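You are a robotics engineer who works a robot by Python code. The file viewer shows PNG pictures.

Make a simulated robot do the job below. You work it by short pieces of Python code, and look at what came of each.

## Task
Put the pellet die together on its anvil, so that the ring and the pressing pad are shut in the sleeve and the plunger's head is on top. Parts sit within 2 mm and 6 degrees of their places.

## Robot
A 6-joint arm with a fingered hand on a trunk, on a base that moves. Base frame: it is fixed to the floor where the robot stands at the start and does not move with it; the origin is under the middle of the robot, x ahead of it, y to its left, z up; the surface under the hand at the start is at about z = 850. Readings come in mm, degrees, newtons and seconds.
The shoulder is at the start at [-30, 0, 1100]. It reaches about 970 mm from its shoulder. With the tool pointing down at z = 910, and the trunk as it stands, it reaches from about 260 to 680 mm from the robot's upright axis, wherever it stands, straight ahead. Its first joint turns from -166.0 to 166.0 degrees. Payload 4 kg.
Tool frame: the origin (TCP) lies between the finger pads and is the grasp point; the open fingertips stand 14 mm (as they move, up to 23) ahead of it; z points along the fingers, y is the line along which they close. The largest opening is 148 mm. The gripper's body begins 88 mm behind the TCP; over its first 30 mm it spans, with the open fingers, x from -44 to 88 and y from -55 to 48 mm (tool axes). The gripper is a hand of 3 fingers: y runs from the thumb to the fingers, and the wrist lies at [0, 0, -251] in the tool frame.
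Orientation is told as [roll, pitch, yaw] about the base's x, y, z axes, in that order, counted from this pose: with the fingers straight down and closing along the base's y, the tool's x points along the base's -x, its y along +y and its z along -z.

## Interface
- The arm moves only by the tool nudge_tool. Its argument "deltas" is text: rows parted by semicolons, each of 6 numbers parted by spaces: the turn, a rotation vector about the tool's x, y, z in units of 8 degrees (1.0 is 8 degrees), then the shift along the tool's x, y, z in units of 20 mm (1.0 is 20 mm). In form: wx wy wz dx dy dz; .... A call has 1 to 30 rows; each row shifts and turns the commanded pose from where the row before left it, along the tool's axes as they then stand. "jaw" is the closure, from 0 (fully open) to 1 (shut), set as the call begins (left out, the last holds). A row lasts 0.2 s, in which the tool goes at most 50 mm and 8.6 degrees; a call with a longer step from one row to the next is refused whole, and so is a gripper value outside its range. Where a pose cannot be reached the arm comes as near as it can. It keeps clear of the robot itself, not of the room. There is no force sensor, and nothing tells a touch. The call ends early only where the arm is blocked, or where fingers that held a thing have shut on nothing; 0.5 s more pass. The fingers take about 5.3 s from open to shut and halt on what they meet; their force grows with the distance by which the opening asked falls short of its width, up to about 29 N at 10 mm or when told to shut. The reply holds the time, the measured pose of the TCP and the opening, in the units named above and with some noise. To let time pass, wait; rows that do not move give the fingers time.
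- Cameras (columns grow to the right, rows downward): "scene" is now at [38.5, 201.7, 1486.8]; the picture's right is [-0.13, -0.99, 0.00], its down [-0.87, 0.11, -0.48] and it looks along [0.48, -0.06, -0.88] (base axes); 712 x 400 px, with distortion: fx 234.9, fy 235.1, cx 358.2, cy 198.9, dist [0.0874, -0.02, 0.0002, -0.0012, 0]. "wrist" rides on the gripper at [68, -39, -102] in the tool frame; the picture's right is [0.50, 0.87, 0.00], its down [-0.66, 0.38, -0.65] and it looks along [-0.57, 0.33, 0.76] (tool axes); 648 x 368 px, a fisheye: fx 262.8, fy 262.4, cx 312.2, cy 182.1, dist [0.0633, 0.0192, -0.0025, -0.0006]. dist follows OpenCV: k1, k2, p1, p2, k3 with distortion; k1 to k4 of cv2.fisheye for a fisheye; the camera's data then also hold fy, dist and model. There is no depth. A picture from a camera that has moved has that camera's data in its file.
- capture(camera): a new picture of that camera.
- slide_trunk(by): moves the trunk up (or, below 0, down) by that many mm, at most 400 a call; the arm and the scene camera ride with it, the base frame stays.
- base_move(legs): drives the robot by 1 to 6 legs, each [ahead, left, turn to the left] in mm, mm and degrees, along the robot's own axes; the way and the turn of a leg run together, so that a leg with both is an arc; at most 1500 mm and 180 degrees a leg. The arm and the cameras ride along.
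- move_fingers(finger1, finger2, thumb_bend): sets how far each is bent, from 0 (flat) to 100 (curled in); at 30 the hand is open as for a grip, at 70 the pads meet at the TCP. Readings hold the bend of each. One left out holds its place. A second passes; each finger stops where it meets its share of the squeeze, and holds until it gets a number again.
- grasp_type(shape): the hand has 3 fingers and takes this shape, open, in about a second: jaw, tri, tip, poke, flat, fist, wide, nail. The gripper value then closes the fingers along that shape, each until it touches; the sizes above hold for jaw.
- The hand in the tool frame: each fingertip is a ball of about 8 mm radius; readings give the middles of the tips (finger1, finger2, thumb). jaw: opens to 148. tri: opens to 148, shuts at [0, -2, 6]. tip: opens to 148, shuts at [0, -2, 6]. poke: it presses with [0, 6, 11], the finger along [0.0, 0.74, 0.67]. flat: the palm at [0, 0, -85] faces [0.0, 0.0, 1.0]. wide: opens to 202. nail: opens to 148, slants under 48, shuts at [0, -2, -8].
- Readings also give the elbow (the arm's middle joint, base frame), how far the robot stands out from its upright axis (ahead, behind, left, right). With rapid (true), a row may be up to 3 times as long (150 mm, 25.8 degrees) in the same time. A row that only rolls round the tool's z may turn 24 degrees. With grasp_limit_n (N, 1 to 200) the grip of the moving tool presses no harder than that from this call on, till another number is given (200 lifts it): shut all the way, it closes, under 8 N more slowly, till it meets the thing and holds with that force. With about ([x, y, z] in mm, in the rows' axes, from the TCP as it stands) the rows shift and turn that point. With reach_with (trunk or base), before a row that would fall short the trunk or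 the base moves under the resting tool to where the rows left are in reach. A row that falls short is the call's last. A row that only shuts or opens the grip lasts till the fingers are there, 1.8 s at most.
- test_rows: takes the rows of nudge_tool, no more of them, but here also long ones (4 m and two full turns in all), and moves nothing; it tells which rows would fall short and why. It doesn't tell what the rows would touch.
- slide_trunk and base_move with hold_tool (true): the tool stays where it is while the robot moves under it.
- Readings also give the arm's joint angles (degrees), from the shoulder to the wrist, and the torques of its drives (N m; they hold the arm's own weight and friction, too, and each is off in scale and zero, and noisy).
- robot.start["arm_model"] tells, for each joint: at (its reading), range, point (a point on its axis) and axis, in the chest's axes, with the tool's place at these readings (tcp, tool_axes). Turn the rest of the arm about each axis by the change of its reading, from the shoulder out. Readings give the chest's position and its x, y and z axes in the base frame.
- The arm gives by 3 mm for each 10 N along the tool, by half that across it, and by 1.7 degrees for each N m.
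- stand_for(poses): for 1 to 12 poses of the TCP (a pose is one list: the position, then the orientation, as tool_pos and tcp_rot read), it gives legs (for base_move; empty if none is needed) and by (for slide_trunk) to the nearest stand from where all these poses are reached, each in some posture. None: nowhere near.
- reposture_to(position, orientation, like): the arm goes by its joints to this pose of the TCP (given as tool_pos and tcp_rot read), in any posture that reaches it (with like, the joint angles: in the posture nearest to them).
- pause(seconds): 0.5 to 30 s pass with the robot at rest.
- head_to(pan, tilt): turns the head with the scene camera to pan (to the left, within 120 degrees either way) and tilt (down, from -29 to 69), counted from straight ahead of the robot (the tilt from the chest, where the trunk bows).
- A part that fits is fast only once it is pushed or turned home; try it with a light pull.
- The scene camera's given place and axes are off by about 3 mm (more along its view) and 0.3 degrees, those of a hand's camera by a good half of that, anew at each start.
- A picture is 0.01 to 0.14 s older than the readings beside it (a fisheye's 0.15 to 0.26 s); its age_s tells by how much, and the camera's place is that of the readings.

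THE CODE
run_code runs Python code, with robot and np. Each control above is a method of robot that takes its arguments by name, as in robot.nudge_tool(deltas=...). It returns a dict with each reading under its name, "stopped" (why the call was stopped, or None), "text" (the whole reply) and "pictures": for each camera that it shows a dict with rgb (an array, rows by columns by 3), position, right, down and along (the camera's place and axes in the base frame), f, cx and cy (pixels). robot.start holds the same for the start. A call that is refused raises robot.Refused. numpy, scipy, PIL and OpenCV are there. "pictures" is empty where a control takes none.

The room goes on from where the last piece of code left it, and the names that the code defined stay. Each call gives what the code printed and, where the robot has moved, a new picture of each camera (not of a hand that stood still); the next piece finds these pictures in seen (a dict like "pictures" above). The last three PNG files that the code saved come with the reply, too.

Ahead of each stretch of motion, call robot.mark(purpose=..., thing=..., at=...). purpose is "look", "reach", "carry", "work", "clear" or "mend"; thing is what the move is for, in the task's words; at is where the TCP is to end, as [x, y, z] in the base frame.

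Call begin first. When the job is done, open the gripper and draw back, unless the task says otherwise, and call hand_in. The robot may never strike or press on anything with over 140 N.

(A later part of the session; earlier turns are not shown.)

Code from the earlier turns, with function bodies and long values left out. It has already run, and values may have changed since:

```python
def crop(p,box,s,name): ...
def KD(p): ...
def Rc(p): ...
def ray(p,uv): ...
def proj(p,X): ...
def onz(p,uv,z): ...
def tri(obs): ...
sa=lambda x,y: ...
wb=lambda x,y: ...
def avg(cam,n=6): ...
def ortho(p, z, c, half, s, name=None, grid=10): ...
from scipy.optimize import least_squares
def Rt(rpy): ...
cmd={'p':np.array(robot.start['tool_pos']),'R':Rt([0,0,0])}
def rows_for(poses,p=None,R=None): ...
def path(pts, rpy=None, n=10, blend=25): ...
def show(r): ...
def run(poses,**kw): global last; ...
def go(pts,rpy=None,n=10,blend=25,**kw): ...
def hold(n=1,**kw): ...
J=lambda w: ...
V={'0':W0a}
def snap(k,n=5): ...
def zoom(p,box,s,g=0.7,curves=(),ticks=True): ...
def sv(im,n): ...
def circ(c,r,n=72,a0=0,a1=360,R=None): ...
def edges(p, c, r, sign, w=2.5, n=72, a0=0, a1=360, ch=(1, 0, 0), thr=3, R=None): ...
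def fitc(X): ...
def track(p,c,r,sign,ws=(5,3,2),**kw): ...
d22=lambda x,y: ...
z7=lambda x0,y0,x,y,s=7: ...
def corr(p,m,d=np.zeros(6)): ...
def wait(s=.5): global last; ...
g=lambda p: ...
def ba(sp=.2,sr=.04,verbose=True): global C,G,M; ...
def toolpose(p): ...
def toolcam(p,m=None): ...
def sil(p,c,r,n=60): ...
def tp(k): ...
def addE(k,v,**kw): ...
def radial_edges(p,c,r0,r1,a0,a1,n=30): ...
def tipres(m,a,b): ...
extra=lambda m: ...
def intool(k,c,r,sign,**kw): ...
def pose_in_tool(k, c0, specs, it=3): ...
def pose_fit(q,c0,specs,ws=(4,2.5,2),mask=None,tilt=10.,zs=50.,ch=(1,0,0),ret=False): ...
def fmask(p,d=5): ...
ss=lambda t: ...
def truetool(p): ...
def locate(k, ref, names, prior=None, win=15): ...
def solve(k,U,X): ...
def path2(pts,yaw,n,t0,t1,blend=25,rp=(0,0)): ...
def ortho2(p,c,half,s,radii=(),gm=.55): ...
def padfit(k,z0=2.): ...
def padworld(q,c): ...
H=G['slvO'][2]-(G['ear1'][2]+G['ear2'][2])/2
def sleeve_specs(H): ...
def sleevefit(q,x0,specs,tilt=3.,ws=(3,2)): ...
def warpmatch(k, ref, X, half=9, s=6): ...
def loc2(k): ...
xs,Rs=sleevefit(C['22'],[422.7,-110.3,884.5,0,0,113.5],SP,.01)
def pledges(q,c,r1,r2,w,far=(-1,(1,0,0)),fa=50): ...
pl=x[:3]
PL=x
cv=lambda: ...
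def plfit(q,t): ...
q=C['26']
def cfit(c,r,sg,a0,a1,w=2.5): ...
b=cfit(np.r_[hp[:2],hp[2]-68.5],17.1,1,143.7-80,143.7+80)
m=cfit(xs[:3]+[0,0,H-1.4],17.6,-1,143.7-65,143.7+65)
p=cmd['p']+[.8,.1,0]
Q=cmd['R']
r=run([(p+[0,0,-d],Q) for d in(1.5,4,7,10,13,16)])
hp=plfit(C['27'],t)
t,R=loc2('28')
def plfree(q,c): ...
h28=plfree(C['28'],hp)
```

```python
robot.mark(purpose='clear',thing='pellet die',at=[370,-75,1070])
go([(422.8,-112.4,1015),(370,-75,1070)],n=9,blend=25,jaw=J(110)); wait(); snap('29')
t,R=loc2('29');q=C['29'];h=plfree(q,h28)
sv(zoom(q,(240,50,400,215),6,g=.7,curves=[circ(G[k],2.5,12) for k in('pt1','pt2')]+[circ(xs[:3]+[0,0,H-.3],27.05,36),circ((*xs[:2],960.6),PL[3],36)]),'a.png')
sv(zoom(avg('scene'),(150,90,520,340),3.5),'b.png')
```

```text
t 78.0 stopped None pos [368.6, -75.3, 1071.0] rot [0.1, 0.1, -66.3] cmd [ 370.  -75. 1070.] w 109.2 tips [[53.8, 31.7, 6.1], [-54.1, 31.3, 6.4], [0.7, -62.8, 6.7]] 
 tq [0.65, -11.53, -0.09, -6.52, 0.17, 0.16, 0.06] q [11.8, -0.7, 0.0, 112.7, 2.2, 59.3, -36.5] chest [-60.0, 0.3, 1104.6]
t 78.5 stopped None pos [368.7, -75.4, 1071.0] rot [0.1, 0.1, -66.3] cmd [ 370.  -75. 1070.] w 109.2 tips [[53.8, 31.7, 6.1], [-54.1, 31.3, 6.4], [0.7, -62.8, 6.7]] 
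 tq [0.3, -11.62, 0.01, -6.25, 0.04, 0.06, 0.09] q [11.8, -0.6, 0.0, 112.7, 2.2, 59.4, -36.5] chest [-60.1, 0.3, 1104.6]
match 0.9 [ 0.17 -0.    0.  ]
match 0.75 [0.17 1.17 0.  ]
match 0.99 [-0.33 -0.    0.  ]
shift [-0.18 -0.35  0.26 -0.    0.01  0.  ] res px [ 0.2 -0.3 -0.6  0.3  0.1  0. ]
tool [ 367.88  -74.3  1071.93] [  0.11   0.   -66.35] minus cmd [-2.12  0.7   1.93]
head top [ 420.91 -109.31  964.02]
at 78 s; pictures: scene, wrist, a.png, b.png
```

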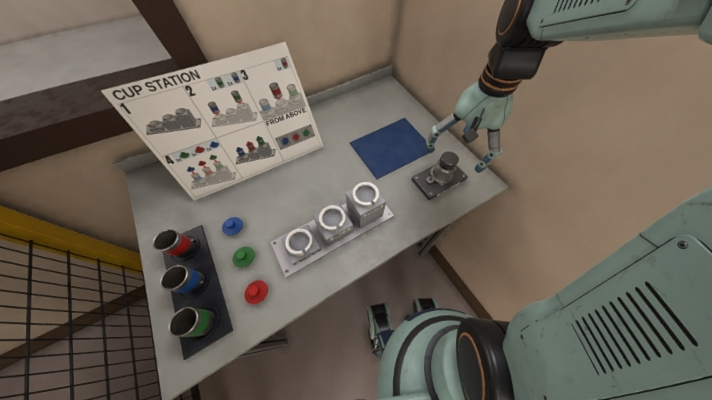

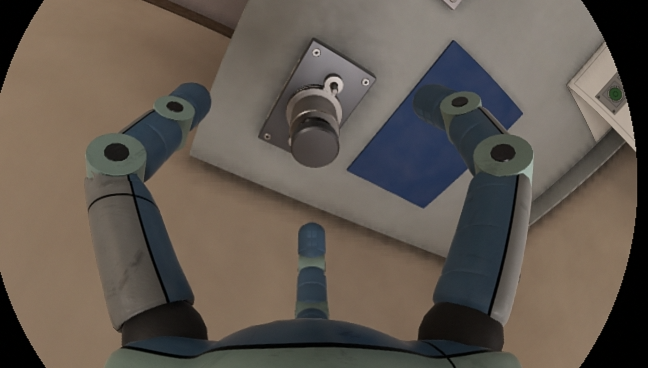

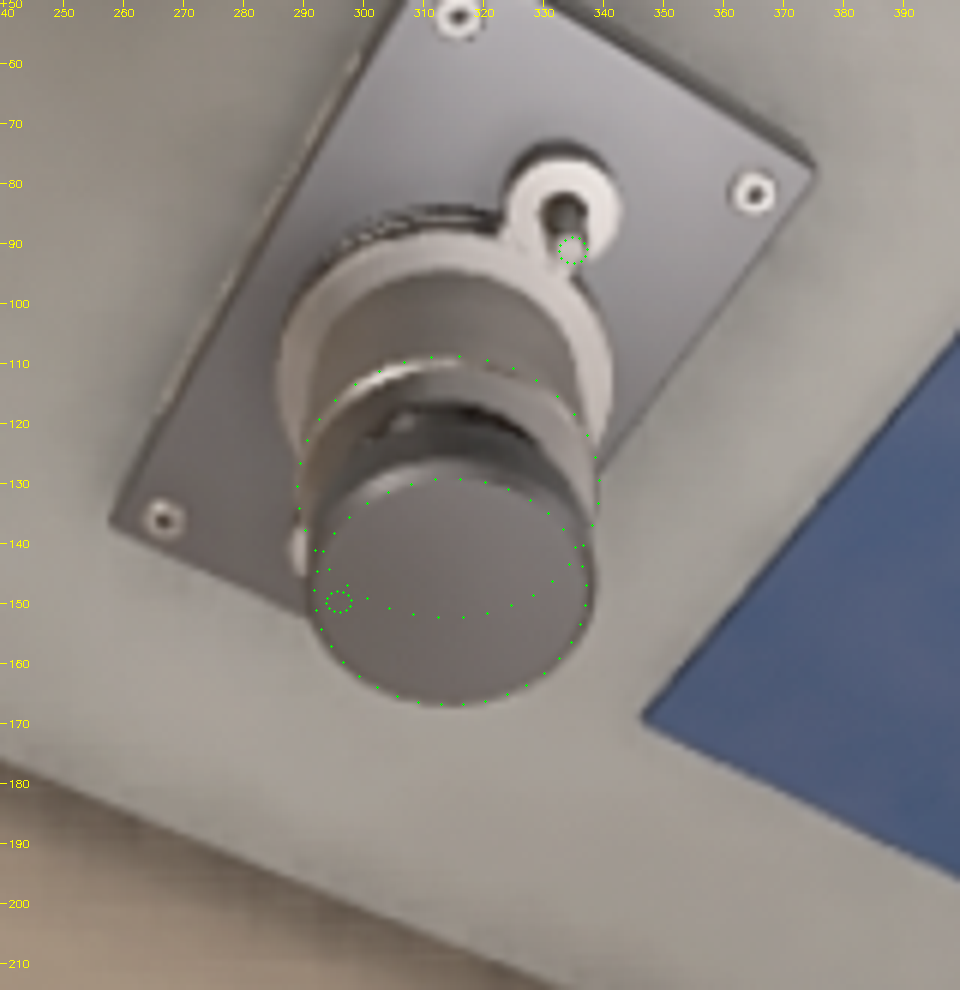

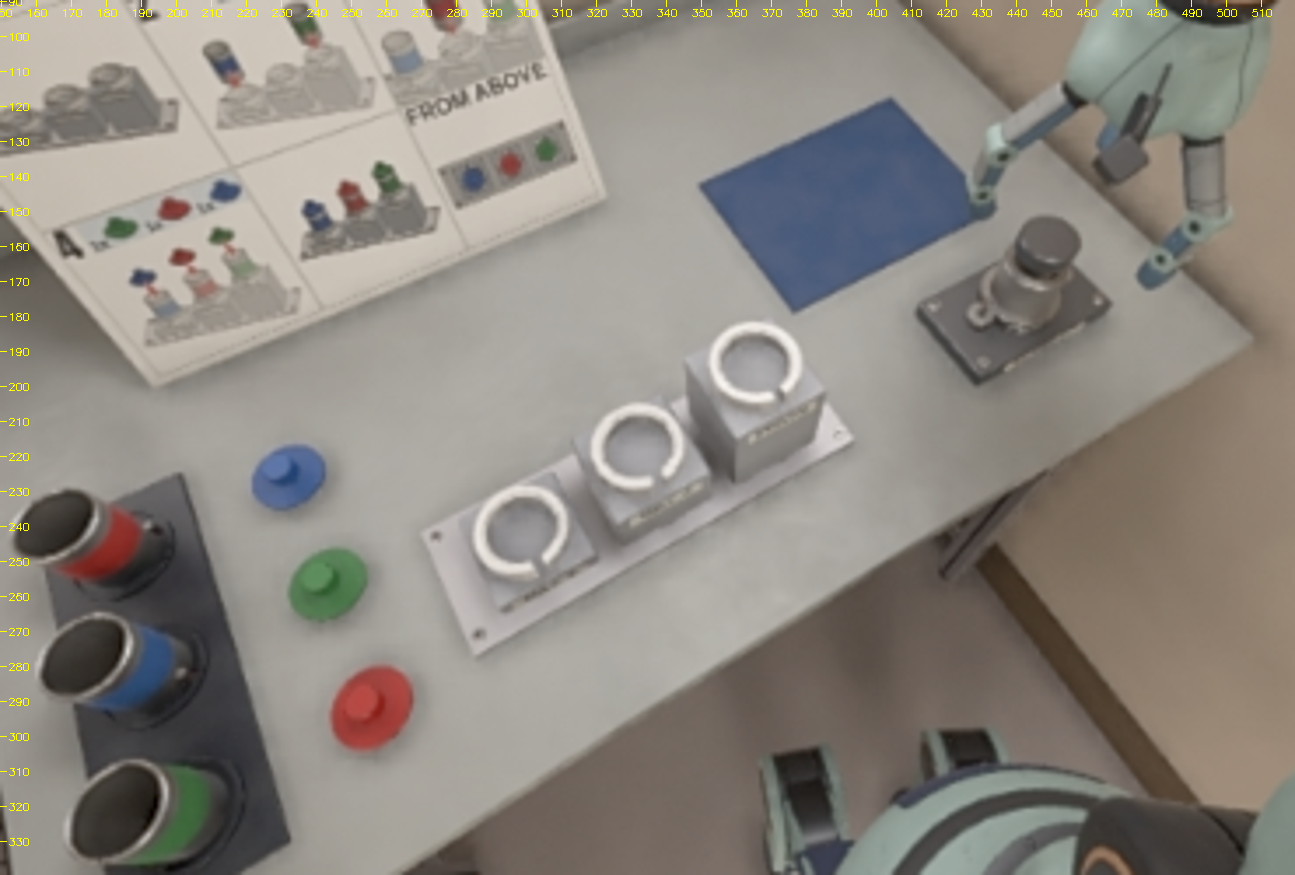

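Request:
hand_in()

```text
Handed in.
```

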